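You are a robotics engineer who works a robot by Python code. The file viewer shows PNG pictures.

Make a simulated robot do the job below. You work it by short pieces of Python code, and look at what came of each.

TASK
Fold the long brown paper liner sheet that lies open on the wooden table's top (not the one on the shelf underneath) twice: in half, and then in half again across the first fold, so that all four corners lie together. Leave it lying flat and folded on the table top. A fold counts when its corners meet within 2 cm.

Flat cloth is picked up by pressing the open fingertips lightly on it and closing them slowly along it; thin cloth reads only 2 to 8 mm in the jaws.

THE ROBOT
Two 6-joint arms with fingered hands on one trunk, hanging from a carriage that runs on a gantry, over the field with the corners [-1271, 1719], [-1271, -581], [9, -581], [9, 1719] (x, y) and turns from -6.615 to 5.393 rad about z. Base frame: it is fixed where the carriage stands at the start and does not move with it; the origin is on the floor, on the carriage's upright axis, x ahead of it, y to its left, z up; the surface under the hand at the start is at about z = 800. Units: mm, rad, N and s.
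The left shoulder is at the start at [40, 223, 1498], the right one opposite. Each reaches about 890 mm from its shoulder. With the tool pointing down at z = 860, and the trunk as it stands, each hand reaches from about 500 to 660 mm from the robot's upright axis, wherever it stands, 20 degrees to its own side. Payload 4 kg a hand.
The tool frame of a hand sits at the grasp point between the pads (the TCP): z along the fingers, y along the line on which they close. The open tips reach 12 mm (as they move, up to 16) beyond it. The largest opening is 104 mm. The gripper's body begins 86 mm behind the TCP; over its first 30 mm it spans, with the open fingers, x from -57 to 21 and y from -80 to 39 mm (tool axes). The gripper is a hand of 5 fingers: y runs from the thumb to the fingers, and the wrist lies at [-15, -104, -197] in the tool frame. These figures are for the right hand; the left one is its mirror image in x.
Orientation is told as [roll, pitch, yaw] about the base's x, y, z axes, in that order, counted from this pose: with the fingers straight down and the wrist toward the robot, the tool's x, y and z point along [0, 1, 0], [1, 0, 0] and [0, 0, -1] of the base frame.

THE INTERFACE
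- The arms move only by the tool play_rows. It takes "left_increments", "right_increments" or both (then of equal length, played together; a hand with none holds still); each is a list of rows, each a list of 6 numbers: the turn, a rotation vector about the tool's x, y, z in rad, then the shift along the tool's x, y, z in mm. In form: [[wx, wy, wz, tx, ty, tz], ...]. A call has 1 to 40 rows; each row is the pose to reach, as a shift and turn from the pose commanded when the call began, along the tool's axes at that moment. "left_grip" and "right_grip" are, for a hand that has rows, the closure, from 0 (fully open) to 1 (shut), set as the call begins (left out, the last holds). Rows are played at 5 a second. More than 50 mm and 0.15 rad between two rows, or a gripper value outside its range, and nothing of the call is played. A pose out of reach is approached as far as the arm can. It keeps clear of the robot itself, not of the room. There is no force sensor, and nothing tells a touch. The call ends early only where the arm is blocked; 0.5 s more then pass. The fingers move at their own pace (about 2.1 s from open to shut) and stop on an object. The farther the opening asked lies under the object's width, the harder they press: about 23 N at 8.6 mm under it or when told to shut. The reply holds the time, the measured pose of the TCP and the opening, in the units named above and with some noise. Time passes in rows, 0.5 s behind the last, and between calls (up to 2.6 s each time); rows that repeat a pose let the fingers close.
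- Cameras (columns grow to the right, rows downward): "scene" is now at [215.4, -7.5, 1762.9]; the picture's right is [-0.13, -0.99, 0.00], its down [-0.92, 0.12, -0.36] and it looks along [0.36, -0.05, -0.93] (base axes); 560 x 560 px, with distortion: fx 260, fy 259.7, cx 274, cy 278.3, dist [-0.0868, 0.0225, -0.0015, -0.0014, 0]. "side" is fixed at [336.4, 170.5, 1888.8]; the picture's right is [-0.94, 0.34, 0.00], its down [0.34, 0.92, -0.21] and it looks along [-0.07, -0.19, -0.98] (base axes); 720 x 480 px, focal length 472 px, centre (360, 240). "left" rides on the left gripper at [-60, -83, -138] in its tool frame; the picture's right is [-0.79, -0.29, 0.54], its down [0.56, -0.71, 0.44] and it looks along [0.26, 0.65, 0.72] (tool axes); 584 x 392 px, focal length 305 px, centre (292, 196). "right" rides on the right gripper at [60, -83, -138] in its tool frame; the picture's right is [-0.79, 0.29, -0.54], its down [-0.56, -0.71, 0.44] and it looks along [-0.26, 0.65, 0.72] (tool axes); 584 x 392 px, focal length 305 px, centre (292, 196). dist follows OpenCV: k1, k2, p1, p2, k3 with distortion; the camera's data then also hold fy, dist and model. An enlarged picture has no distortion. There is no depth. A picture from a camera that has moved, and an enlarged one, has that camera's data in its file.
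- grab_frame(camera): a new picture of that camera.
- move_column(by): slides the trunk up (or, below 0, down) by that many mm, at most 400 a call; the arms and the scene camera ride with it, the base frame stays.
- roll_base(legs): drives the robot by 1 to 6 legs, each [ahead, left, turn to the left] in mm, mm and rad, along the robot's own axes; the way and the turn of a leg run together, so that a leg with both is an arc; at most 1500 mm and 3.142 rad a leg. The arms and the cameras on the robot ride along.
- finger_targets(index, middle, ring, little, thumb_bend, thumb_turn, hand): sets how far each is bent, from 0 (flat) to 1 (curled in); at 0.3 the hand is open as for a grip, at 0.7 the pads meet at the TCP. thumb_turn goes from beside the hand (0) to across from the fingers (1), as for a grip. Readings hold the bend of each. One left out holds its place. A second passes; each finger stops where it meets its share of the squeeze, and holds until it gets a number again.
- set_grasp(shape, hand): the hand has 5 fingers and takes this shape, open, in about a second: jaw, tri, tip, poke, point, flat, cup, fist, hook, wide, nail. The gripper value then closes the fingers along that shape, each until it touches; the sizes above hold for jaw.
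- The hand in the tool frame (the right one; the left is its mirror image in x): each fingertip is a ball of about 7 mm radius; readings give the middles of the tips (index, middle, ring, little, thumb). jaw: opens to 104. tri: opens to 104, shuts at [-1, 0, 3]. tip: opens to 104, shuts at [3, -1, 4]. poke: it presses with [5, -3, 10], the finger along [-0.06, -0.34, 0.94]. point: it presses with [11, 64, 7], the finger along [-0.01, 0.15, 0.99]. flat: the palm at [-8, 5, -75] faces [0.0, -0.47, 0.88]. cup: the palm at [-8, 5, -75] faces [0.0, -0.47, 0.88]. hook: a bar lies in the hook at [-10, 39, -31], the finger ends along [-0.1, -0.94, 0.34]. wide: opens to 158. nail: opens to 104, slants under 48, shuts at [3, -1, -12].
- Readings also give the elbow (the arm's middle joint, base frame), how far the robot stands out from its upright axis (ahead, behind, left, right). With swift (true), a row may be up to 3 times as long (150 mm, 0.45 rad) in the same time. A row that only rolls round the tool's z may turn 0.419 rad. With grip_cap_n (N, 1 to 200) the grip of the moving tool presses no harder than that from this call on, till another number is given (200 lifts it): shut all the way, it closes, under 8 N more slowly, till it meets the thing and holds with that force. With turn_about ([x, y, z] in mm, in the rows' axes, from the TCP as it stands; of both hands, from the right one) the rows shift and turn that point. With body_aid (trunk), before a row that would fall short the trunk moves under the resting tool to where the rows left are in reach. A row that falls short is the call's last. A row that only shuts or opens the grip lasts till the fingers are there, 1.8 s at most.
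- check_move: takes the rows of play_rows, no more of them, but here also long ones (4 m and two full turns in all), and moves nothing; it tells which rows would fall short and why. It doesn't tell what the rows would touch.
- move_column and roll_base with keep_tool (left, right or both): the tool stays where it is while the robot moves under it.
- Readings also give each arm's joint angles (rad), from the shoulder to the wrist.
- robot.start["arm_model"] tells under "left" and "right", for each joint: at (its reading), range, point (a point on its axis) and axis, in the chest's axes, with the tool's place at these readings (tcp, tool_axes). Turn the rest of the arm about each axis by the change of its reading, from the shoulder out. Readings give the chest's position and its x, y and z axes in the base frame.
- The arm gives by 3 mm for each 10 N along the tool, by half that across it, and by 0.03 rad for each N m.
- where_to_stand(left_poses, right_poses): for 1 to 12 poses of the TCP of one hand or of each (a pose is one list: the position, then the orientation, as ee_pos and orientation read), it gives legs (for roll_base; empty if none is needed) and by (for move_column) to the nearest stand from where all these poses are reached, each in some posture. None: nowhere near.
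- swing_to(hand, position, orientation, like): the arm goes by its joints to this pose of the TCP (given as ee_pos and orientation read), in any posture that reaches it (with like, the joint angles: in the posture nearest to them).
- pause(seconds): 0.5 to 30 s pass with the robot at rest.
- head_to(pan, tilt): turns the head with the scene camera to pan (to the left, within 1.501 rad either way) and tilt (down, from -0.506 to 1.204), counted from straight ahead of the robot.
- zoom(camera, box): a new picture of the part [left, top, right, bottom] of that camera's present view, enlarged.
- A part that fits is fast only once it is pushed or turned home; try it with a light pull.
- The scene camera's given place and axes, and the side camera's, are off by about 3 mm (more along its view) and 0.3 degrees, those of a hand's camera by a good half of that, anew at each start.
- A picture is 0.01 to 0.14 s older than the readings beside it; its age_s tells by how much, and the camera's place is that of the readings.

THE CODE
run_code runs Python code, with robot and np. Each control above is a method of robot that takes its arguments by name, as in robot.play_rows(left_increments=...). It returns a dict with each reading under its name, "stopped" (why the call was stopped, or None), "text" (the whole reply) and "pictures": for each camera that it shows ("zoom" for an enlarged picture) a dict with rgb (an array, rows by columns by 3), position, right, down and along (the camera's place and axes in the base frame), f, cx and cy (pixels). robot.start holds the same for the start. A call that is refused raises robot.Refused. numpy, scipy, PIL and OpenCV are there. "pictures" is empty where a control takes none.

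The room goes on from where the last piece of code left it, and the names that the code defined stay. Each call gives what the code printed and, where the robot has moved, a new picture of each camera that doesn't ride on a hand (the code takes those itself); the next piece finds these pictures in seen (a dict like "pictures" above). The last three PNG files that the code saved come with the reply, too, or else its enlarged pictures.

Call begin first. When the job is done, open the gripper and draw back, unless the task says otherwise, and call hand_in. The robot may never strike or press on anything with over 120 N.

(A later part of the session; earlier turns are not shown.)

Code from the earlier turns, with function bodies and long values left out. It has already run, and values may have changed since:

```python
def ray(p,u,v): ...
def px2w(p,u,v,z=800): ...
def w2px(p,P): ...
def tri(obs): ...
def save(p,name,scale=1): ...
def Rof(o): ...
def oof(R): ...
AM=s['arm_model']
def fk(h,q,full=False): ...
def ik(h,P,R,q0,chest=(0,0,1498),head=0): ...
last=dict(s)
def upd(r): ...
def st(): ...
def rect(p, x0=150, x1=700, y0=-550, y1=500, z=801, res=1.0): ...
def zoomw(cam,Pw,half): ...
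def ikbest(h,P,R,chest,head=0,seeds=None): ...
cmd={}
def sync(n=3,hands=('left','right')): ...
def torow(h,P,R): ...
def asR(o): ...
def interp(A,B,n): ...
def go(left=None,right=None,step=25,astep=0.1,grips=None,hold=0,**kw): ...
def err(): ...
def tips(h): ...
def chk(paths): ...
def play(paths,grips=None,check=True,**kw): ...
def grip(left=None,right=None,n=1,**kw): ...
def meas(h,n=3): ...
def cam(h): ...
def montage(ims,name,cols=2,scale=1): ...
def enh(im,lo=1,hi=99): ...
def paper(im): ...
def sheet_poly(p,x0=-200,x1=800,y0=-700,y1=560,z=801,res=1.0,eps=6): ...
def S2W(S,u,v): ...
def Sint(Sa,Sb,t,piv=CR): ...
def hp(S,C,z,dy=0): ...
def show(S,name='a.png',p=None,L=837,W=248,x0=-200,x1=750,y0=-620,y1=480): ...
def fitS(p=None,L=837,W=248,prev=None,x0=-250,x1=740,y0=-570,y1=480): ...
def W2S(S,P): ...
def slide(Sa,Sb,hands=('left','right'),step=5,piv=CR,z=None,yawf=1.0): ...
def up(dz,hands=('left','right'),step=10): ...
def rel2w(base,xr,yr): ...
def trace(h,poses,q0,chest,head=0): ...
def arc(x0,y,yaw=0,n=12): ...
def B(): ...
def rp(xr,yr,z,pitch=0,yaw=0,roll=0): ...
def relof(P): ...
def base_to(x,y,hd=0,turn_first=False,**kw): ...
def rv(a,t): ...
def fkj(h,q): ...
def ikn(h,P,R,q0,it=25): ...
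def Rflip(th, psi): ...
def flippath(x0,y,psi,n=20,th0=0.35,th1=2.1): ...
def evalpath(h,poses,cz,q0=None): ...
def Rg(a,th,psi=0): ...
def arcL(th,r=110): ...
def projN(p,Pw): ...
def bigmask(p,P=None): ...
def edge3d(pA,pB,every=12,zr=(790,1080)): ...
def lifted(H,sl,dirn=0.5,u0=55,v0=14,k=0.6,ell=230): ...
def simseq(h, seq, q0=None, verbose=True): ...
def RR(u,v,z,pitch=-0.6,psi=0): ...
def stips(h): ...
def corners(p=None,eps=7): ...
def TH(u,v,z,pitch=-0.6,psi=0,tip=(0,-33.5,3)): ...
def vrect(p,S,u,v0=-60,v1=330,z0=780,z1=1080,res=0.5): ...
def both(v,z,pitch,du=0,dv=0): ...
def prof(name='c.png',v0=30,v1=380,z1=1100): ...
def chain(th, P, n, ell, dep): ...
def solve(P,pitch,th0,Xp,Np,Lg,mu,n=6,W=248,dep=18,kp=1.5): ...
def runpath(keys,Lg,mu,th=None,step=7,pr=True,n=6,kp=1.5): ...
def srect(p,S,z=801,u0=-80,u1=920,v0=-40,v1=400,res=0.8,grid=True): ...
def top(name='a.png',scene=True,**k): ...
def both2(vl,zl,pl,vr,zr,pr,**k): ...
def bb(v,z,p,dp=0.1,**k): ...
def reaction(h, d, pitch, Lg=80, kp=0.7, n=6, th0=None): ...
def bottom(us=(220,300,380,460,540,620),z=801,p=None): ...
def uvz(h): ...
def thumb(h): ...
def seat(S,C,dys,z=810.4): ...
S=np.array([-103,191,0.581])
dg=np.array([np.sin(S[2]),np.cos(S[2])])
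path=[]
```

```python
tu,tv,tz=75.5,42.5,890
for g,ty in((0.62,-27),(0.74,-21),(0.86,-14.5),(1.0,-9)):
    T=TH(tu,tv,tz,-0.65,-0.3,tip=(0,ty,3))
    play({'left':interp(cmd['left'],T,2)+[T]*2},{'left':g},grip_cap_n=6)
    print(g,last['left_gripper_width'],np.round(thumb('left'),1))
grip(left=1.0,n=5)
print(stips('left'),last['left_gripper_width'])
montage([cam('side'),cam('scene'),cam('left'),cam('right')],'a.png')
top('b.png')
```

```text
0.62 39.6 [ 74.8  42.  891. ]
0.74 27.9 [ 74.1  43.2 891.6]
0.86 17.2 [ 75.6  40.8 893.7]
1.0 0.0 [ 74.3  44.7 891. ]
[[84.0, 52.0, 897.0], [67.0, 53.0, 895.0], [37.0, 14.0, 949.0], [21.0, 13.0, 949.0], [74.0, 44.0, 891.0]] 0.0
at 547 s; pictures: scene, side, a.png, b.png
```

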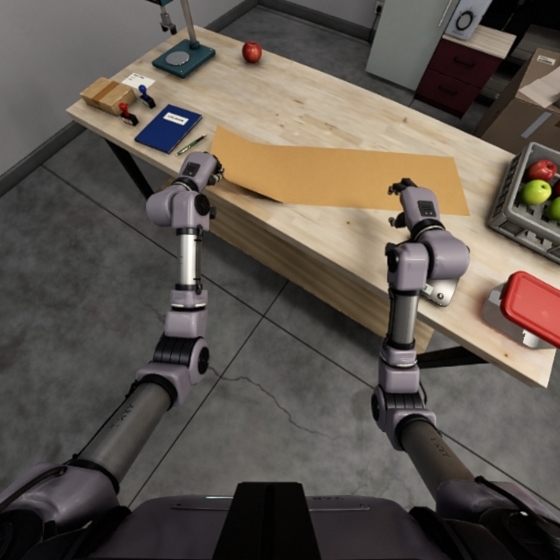

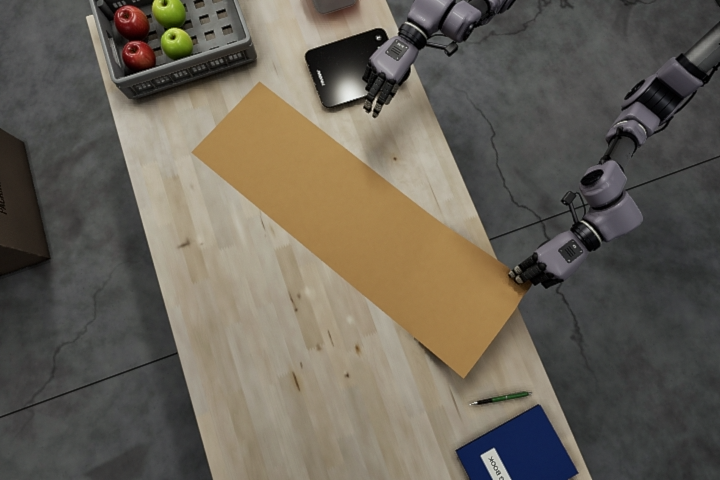

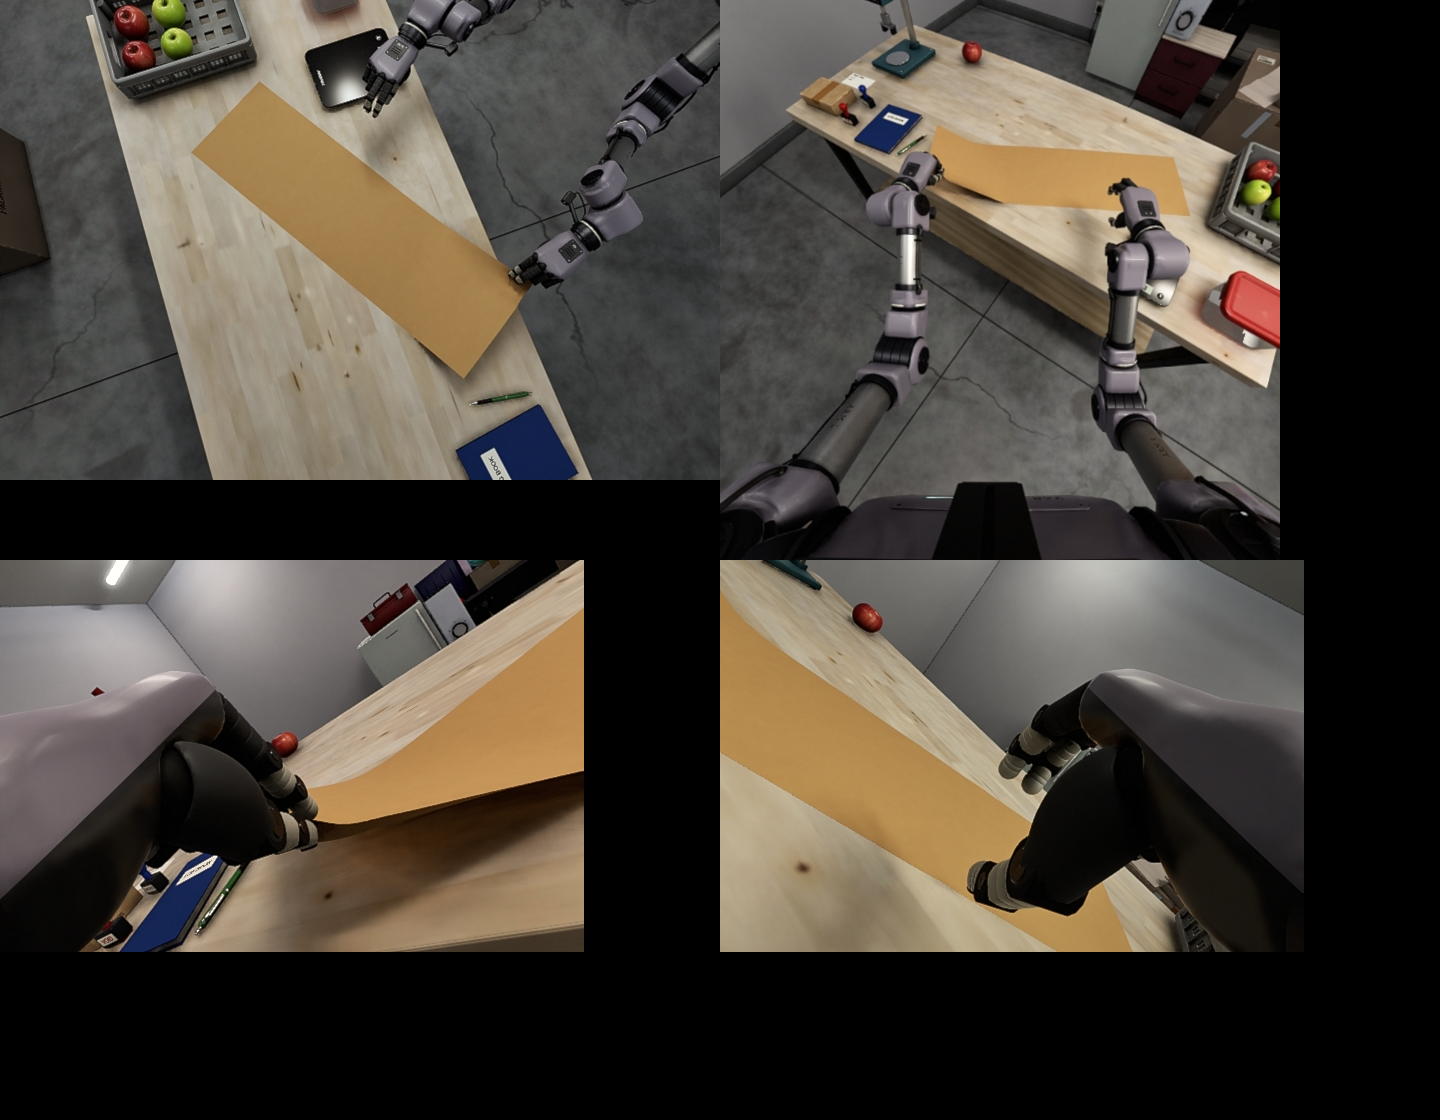

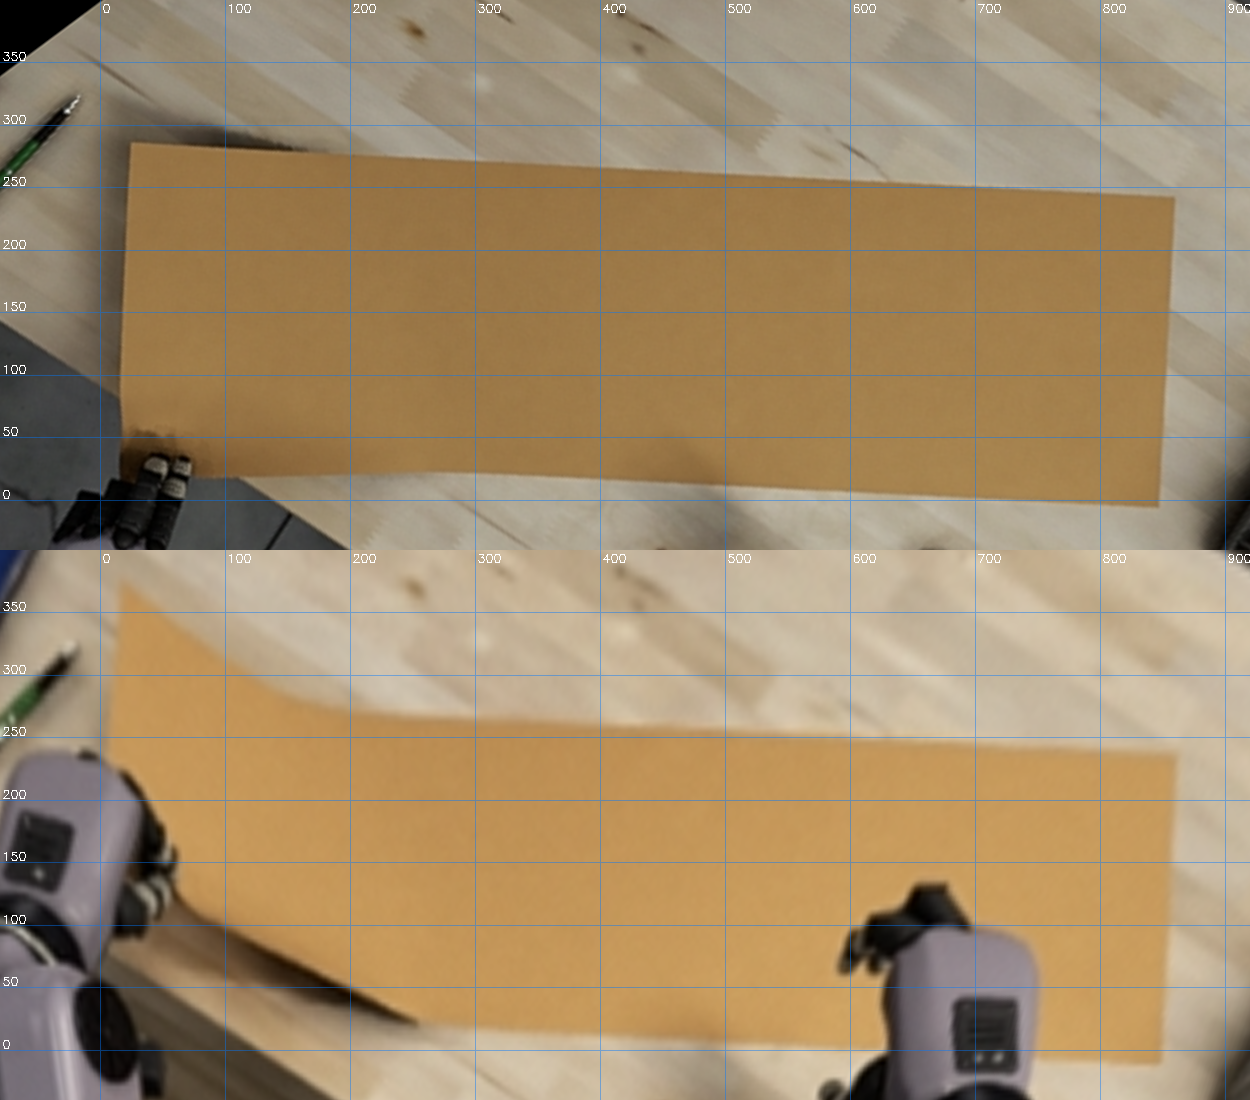

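```python
pA=zoomw('side',np.r_[S2W(S,250,130),850],130); pB=zoomw('scene',np.r_[S2W(S,250,130),850],90)
E=edge3d(pA,pB,every=20)
for P0,Ps in E:
    print(np.round(W2S(S,P0)),[np.round(np.r_[W2S(S,p),p[2]]).tolist() for p in Ps])
pl=robot.zoom(camera='left',box=[230,170,500,351])['pictures']['zoom']
montage([pA,pB,pl,cam('right')],'a.png')
```

```text
[825. 141.] []
[806. 163.] []
[788. 184.] []
[770. 206.] []
[752. 227.] []
[733. 248.] []
[697. 250.] []
[663. 251.] []
[628. 254.] []
[593. 255.] []
[559. 257.] [[560.0, 257.0, 796.0]]
[524. 259.] [[526.0, 259.0, 796.0]]
[491. 260.] [[492.0, 260.0, 796.0]]
[457. 263.] [[458.0, 262.0, 797.0]]
[424. 264.] [[425.0, 263.0, 796.0]]
[391. 266.] [[392.0, 265.0, 796.0]]
[358. 268.] [[358.0, 268.0, 796.0]]
[325. 270.] [[326.0, 270.0, 795.0]]
[293. 271.] [[294.0, 271.0, 795.0]]
[262. 272.] [[262.0, 272.0, 795.0]]
[230. 274.] [[230.0, 274.0, 796.0]]
[198. 276.] [[198.0, 276.0, 797.0]]
[168. 280.] [[168.0, 280.0, 799.0]]
[139. 283.] [[140.0, 283.0, 805.0]]
[110. 284.] [[113.0, 285.0, 819.0]]
[ 80. 285.] [[86.0, 287.0, 834.0]]
[ 50. 286.] [[60.0, 289.0, 851.0]]
[ 23. 283.] [[36.0, 287.0, 859.0]]
[ 22. 253.] [[35.0, 259.0, 862.0]]
[ 20. 223.] [[19.0, 222.0, 797.0], [35.0, 231.0, 867.0]]
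[ 18. 191.] [[23.0, 195.0, 827.0], [33.0, 202.0, 870.0]]
[ 16. 160.] [[28.0, 170.0, 854.0], [32.0, 173.0, 874.0]]
[ 16. 130.] []
[14. 98.] []
[17. 70.] []
[16. 38.] []
[24. 14.] []
[36. 32.] [[64.0, 72.0, 937.0], [74.0, 87.0, 986.0]]
[55. 28.] [[62.0, 40.0, 842.0], [66.0, 46.0, 861.0], [77.0, 64.0, 921.0], [94.0, 92.0, 1012.0]]
[74. 22.] [[80.0, 34.0, 840.0], [109.0, 85.0, 1008.0]]
[104.  19.] [[108.0, 27.0, 827.0], [132.0, 80.0, 997.0]]
[134.  19.] [[136.0, 23.0, 815.0], [137.0, 25.0, 820.0], [137.0, 27.0, 827.0], [155.0, 76.0, 986.0]]
[164.  20.] [[166.0, 25.0, 818.0], [179.0, 75.0, 977.0]]
[194.  21.] [[195.0, 25.0, 812.0], [195.0, 28.0, 823.0], [195.0, 29.0, 826.0], [204.0, 74.0, 973.0]]
[224.  23.] [[224.0, 23.0, 804.0], [224.0, 25.0, 810.0], [224.0, 26.0, 812.0], [229.0, 74.0, 970.0]]
[254.  24.] [[254.0, 22.0, 797.0], [255.0, 75.0, 968.0]]
[285.  24.] [[286.0, 22.0, 794.0], [281.0, 74.0, 967.0]]
[318.  23.] [[318.0, 21.0, 794.0], [308.0, 74.0, 967.0]]
[351.  21.] [[351.0, 19.0, 794.0], [337.0, 72.0, 967.0]]
[383.  20.] [[384.0, 17.0, 793.0], [364.0, 71.0, 967.0]]
[417.  18.] [[418.0, 15.0, 794.0], [393.0, 69.0, 967.0]]
[451.  15.] [[452.0, 13.0, 794.0], [422.0, 67.0, 967.0]]
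[485.  13.] [[487.0, 11.0, 794.0], [451.0, 65.0, 967.0]]
[519.  12.] [[521.0, 10.0, 794.0], [479.0, 65.0, 967.0]]
[553.  11.] []
[588.   9.] []
[623.   7.] []
[652.  12.] []
[673.  28.] []
[695.  44.] []
[716.  60.] []
[738.  76.] []
[759.  92.] []
[781. 108.] []
[802. 124.] []
[824. 140.] []
at 547 s; pictures: a.png
```

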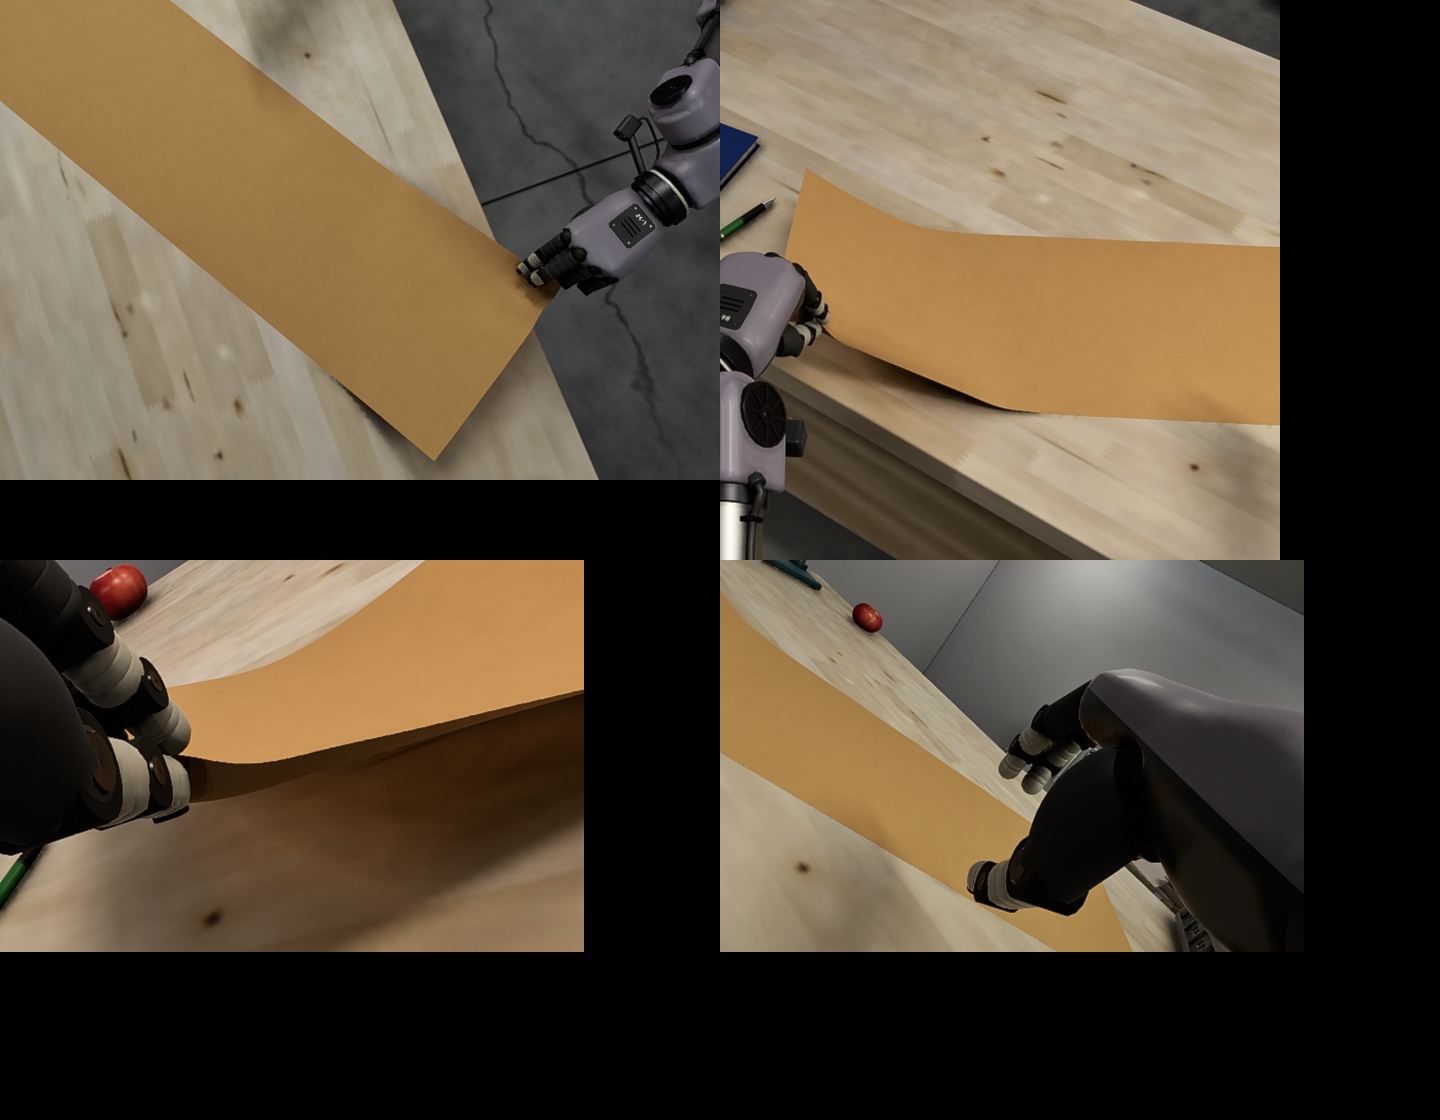

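```python
for u in (180,200,220,240):
    for psi in (0.6,0.8,1.0,1.2):
        seq=[RR(335,-30,895,psi=0.7),TH(u+30,-20,830,-0.6,psi),TH(u,0,813,-0.6,psi),TH(u,45,813,-0.6,psi)]
        pl=[];A=cmd['right']
        for T in seq: pl+=interp(A,T,6);A=T
        print(u,psi,chk({'right':pl}))
```

```text
180 0.6 [('right hand would fall short', "row 10, 11, 12, 13, 14, 15, 16, 17, 18, 19, 20, 21, 22, 23, 24 (row 10: the arm would meet the robot's body; short by 24.0 mm and 0.017 rad; another posture of the arm reaches the last pose; with body_aid the robot looks for a place from which the rows are in reach)")]
180 0.8 [('right hand would fall short', "row 12, 13, 14, 15, 16, 17, 18 (row 12: the arm would meet the robot's body; short by 20.0 mm and 0.017 rad; another posture of the arm reaches the last pose; with body_aid the robot looks for a place from which the rows are in reach)")]
180 1.0 [('right hand would fall short', 'row 23, 24 (row 23: the arm is stretched; short by 10.0 mm and 0.0 rad; the last pose is in reach with the trunk moved by -50.0 mm; with body_aid the robot looks for a place from which the rows are in reach)')]
180 1.2 [('right hand would fall short', 'row 19, 20, 21, 22, 23, 24 (row 19: the arm is stretched; short by 10.0 mm and 0.0 rad; the last pose is in reach with the trunk moved by -200.0 mm; with body_aid the robot looks for a place from which the rows are in reach)')]
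200 0.6 [('right hand would fall short', "row 10, 11, 12, 13, 14, 15, 16, 17, 18, 19, 20, 21, 22, 23, 24 (row 10: the arm would meet the robot's body; short by 8.0 mm and 0.0 rad; another posture of the arm reaches the last pose; with body_aid the robot looks for a place from which the rows are in reach)")]
200 0.8 []
200 1.0 [('right hand would fall short', 'row 23, 24 (row 23: the arm is stretched; short by 6.0 mm and 0.0 rad; the last pose is in reach with the trunk moved by -50.0 mm; with body_aid the robot looks for a place from which the rows are in reach)')]
200 1.2 [('right hand would fall short', 'row 19, 20, 21, 22, 23, 24 (row 19: the arm is stretched; short by 7.0 mm and 0.0 rad; the last pose is in reach with the trunk moved by -200.0 mm; with body_aid the robot looks for a place from which the rows are in reach)')]
220 0.6 [('right hand would fall short', "row 11, 12, 13, 14, 15, 16, 17, 18, 19, 20, 21, 22 (row 11: the arm would meet the robot's body; short by 13.0 mm and 0.017 rad; another posture of the arm reaches the last pose; with body_aid the robot looks for a place from which the rows are in reach)")]
220 0.8 []
220 1.0 [('right hand would fall short', 'row 23, 24 (row 23: the arm is stretched; short by 3.0 mm and 0.0 rad; the last pose is in reach with the trunk moved by -50.0 mm; with body_aid the robot looks for a place from which the rows are in reach)')]
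220 1.2 [('right hand would fall short', 'row 19, 20, 21, 22, 23, 24 (row 19: the arm is stretched; short by 4.0 mm and 0.0 rad; the last pose is in reach with the trunk moved by -150.0 mm; with body_aid the robot looks for a place from which the rows are in reach)')]
240 0.6 [('right hand would fall short', "row 12, 13, 14, 15, 16, 17, 18, 19 (row 12: the arm would meet the robot's body; short by 7.0 mm and 0.0 rad; another posture of the arm reaches the last pose; with body_aid the robot looks for a place from which the rows are in reach)")]
240 0.8 []
240 1.0 [('right hand would fall short', 'row 24 (row 24: the arm is stretched; short by 9.0 mm and 0.0 rad; the last pose is in reach with the trunk moved by -50.0 mm; with body_aid the robot looks for a place from which the rows are in reach)')]
240 1.2 [('right hand would fall short', 'row 20, 21, 22, 23, 24 (row 20: the arm is stretched; short by 9.0 mm and 0.0 rad; the last pose is in reach with the trunk moved by -150.0 mm; with body_aid the robot looks for a place from which the rows are in reach)')]
at 547 s; pictures: scene, side
```

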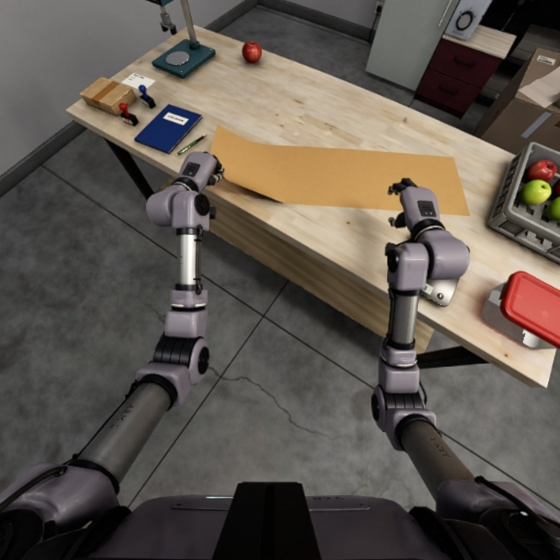

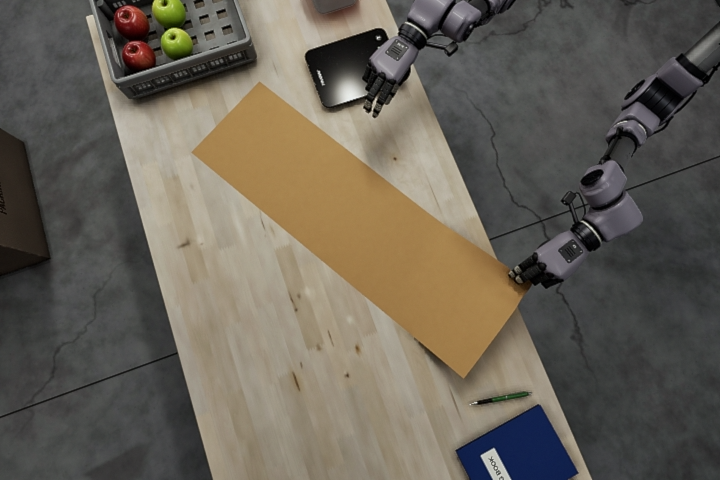

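```python
S_old=S.copy()
o=S2W(S_old,11.1,38.5); S=np.array([o[0],o[1],S_old[2]-0.052]); print(S, thumb('left'))
tp=(0,-41.5,3)
seq=[TH(330,-75,880,-0.6,0.75,tp),TH(265,-45,835,-0.63,0.88,tp)]
go(right=seq[0],grips={'right':0.35},step=20)
go(right=seq[1],step=12,hold=1)
print(stips('right'))
pr=cam('right')
montage([zoomw('side',np.r_[S2W(S,200,60),850],110),zoomw('scene',np.r_[S2W(S,200,60),850],80),cam('left'),pr],'a.png')
```

```text
[-64.725 202.852   0.529] [ 62.559   8.746 890.572]
[[205.0, -9.0, 882.0], [217.0, 6.0, 882.0], [285.0, -29.0, 900.0], [299.0, -20.0, 903.0], [263.0, -44.0, 834.0]]
at 552 s; pictures: scene, side, a.png
```

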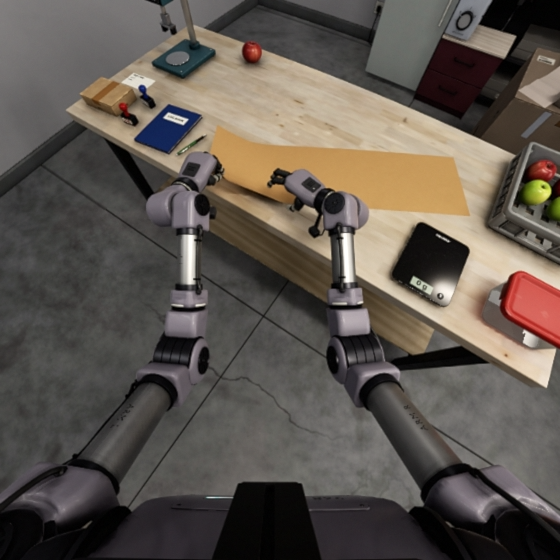

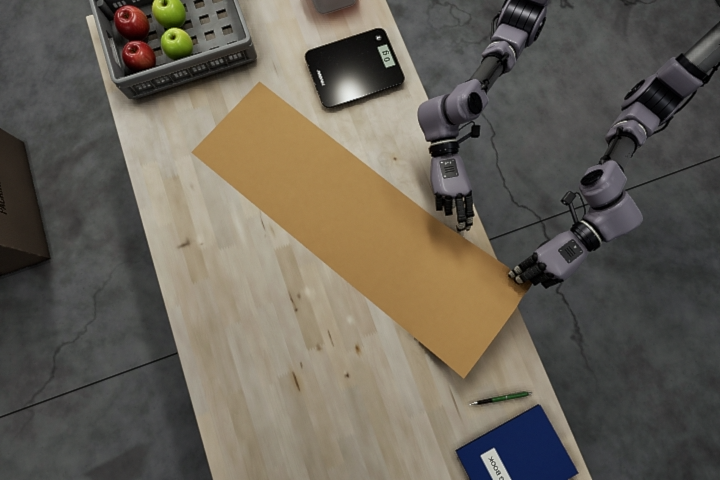

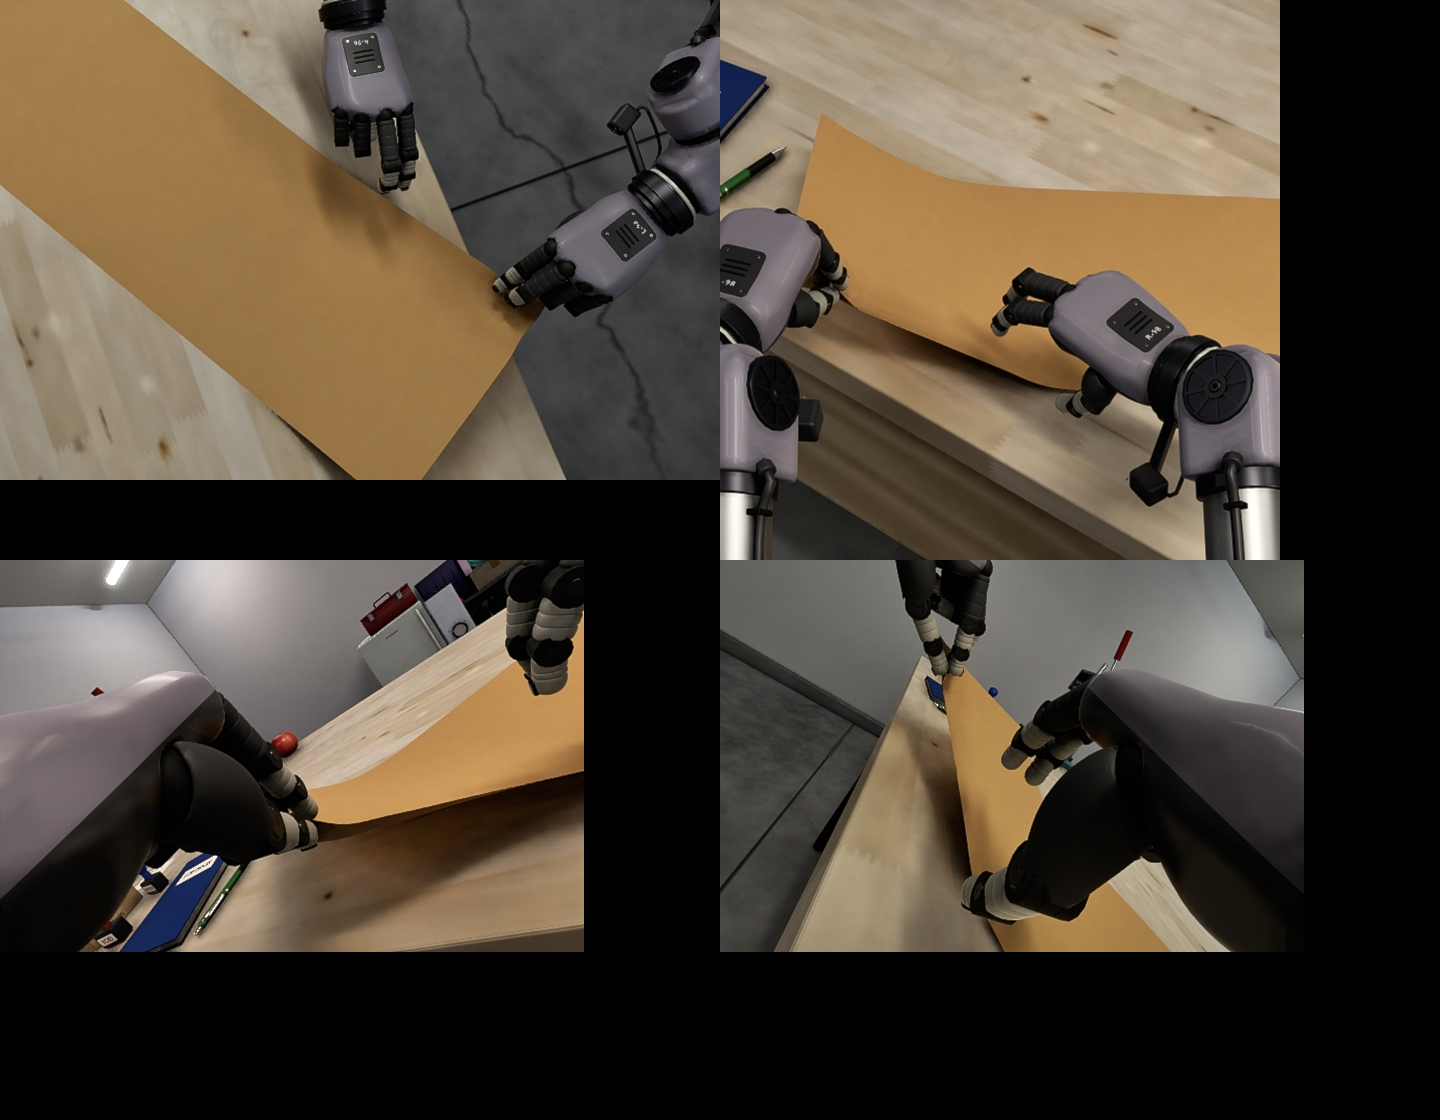

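```python
tp=(0,-42.5,3)
go(right=TH(196,-22,813,-0.63,0.9,tp),step=10,hold=1)
print(stips('right'))
p1=cam('right'); z1=zoomw('scene',np.r_[S2W(S,170,20),830],50)
go(right=TH(180,6,812.5,-0.63,0.9,tp),step=6,hold=1)
print(stips('right'))
montage([z1,zoomw('scene',np.r_[S2W(S,170,20),830],50),p1,cam('right')],'a.png')
```

```text
[[136.0, 14.0, 864.0], [148.0, 29.0, 864.0], [216.0, -4.0, 882.0], [231.0, 5.0, 885.0], [195.0, -20.0, 816.0]]
[[121.0, 41.0, 862.0], [133.0, 56.0, 862.0], [202.0, 23.0, 881.0], [216.0, 32.0, 884.0], [180.0, 7.0, 814.0]]
at 556 s; pictures: scene, side, a.png
```

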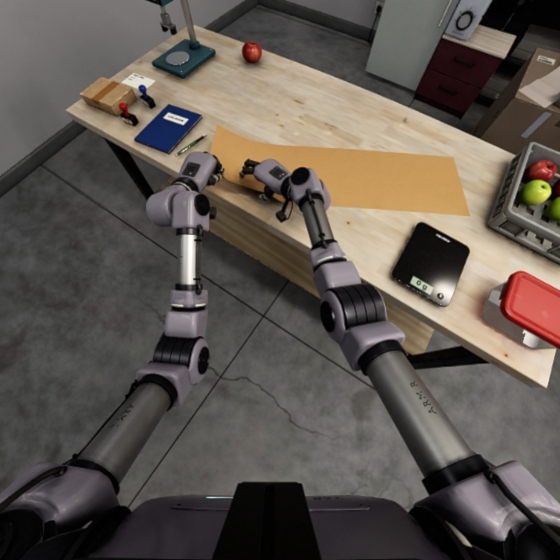

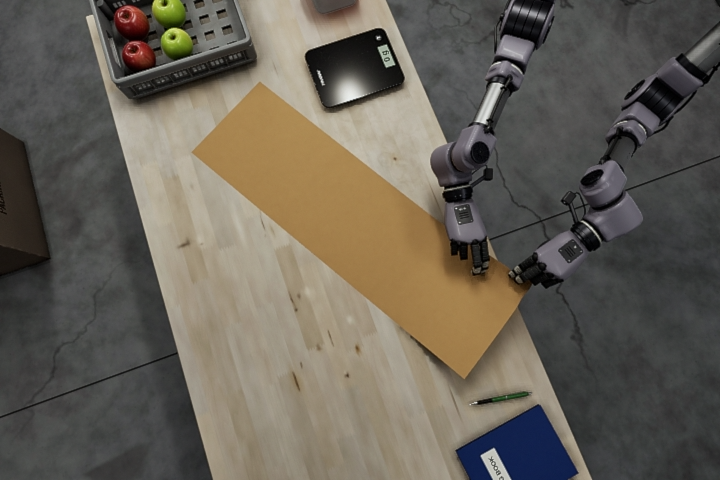

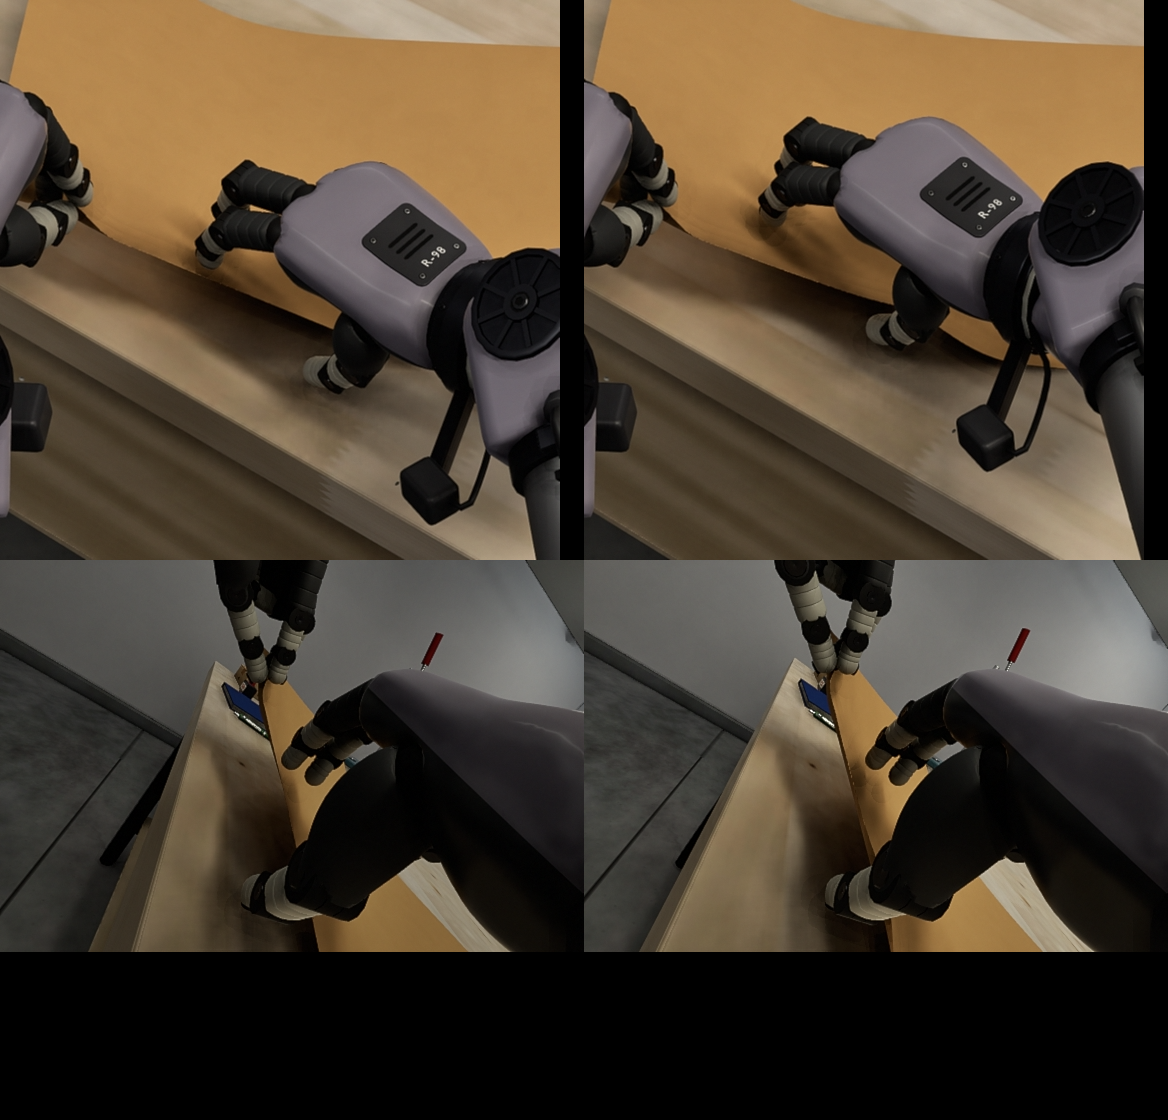

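```python
go(right=TH(182,20,815,-0.63,0.9,tp),step=5)
go(right=TH(190,26,828,-0.63,0.88,tp),step=5,hold=1)
p1=cam('right'); z1=zoomw('scene',np.r_[S2W(S,200,20),830],60)
go(right=TH(240,27,840,-0.63,0.75,tp),step=7,hold=1)
print(stips('right'))
montage([z1,zoomw('scene',np.r_[S2W(S,200,20),830],60),p1,cam('right')],'a.png')
```

```text
Traceback (most recent call last):
  File "code83", line 4, in <module>
    go(right=TH(240,27,840,-0.63,0.75,tp),step=7,hold=1)
    ~~^^^^^^^^^^^^^^^^^^^^^^^^^^^^^^^^^^^^^^^^^^^^^^^^^^
  File "code7", line 39, in go
    return play({h:interp(cmd[h],t,n)+[t]*hold for h,t in T.items()},grips,**kw)
  File "code9", line 12, in play
    if bad: raise RuntimeError('would fall short: %s'%bad)
            ^^^^^^^^^^^^^^^^^^^^^^^^^^^^^^^^^^^^^^^^^^^^^^
RuntimeError: would fall short: [('right hand would fall short', 'row 3, 4, 5, 6, 7, 8, 9 (row 3: joint 3 at its end (1 is at the shoulder); short by 4.0 mm and 0.017 rad; another posture of the arm reaches the last pose; with body_aid the robot looks for a place from which the rows are in reach)')]
at 559 s; pictures: scene, side, 981_zoom.png
```

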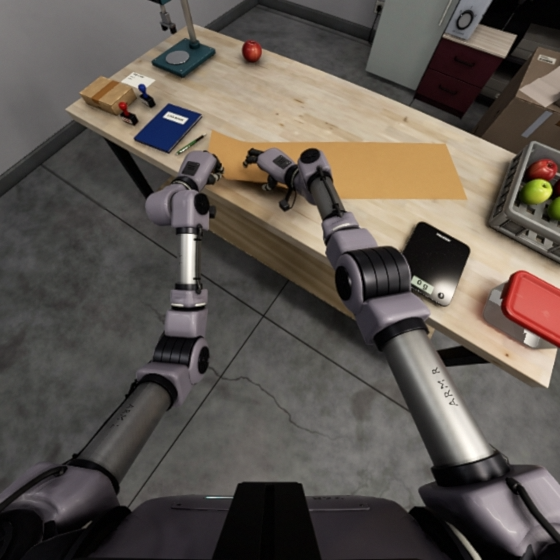

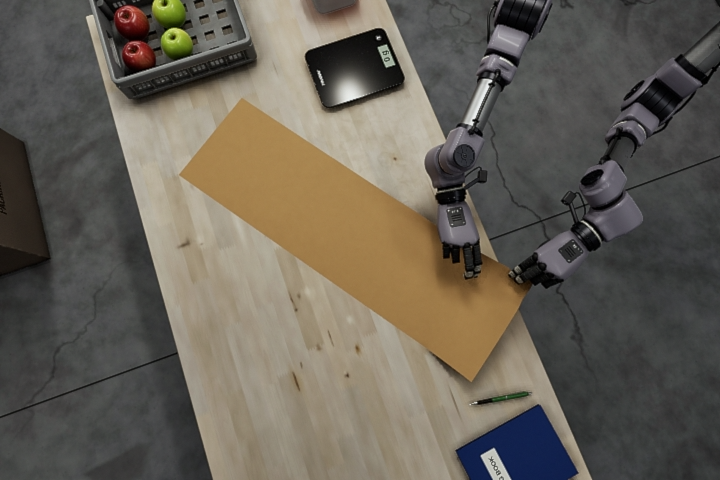

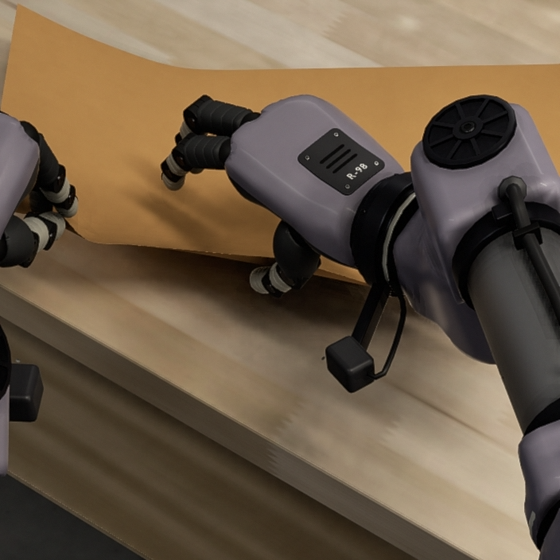

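```python
st(); print(AM['right']['range'], last['right_elbow'] if 'right_elbow' in last else [k for k in last if 'elbow' in k])
print(stips('right'),stips('left'))
top('b.png')
montage([zoomw('side',np.r_[S2W(S,200,60),850],110),zoomw('scene',np.r_[S2W(S,200,20),830],50),cam('left'),cam('right')],'a.png')
```

```text
left [-22.0, 153.2, 898.8] [0.0, -0.652, 0.278] w 0.0 q [0.583, -0.122, 0.0, 1.395, 0.309, -0.738, -0.4]
right [59.5, 85.3, 857.0] [0.003, -0.639, 1.413] w 65.5 q [1.164, -0.208, 0.0, 0.264, 1.185, -0.627, -1.401]
base [-561.4, -388.1, 0.589] chest [-560.6, -389.7, 1189.1] t 559.1
[[-1.15192, 2.96706], [-0.40143, 2.56563], [0.0, 0.0], [0.03491, 2.51327], [-2.86234, 2.86234], [-2.00713, 2.00713], [-3.00197, 3.00197]] [-174.5, -313.3, 1084.0]
[[130.0, 63.0, 879.0], [142.0, 78.0, 879.0], [210.0, 44.0, 897.0], [225.0, 53.0, 900.0], [189.0, 28.0, 830.0]] [[72.0, 17.0, 898.0], [55.0, 17.0, 895.0], [27.0, -23.0, 949.0], [10.0, -24.0, 951.0], [62.0, 9.0, 891.0]]
at 559 s; pictures: b.png, a.png
```

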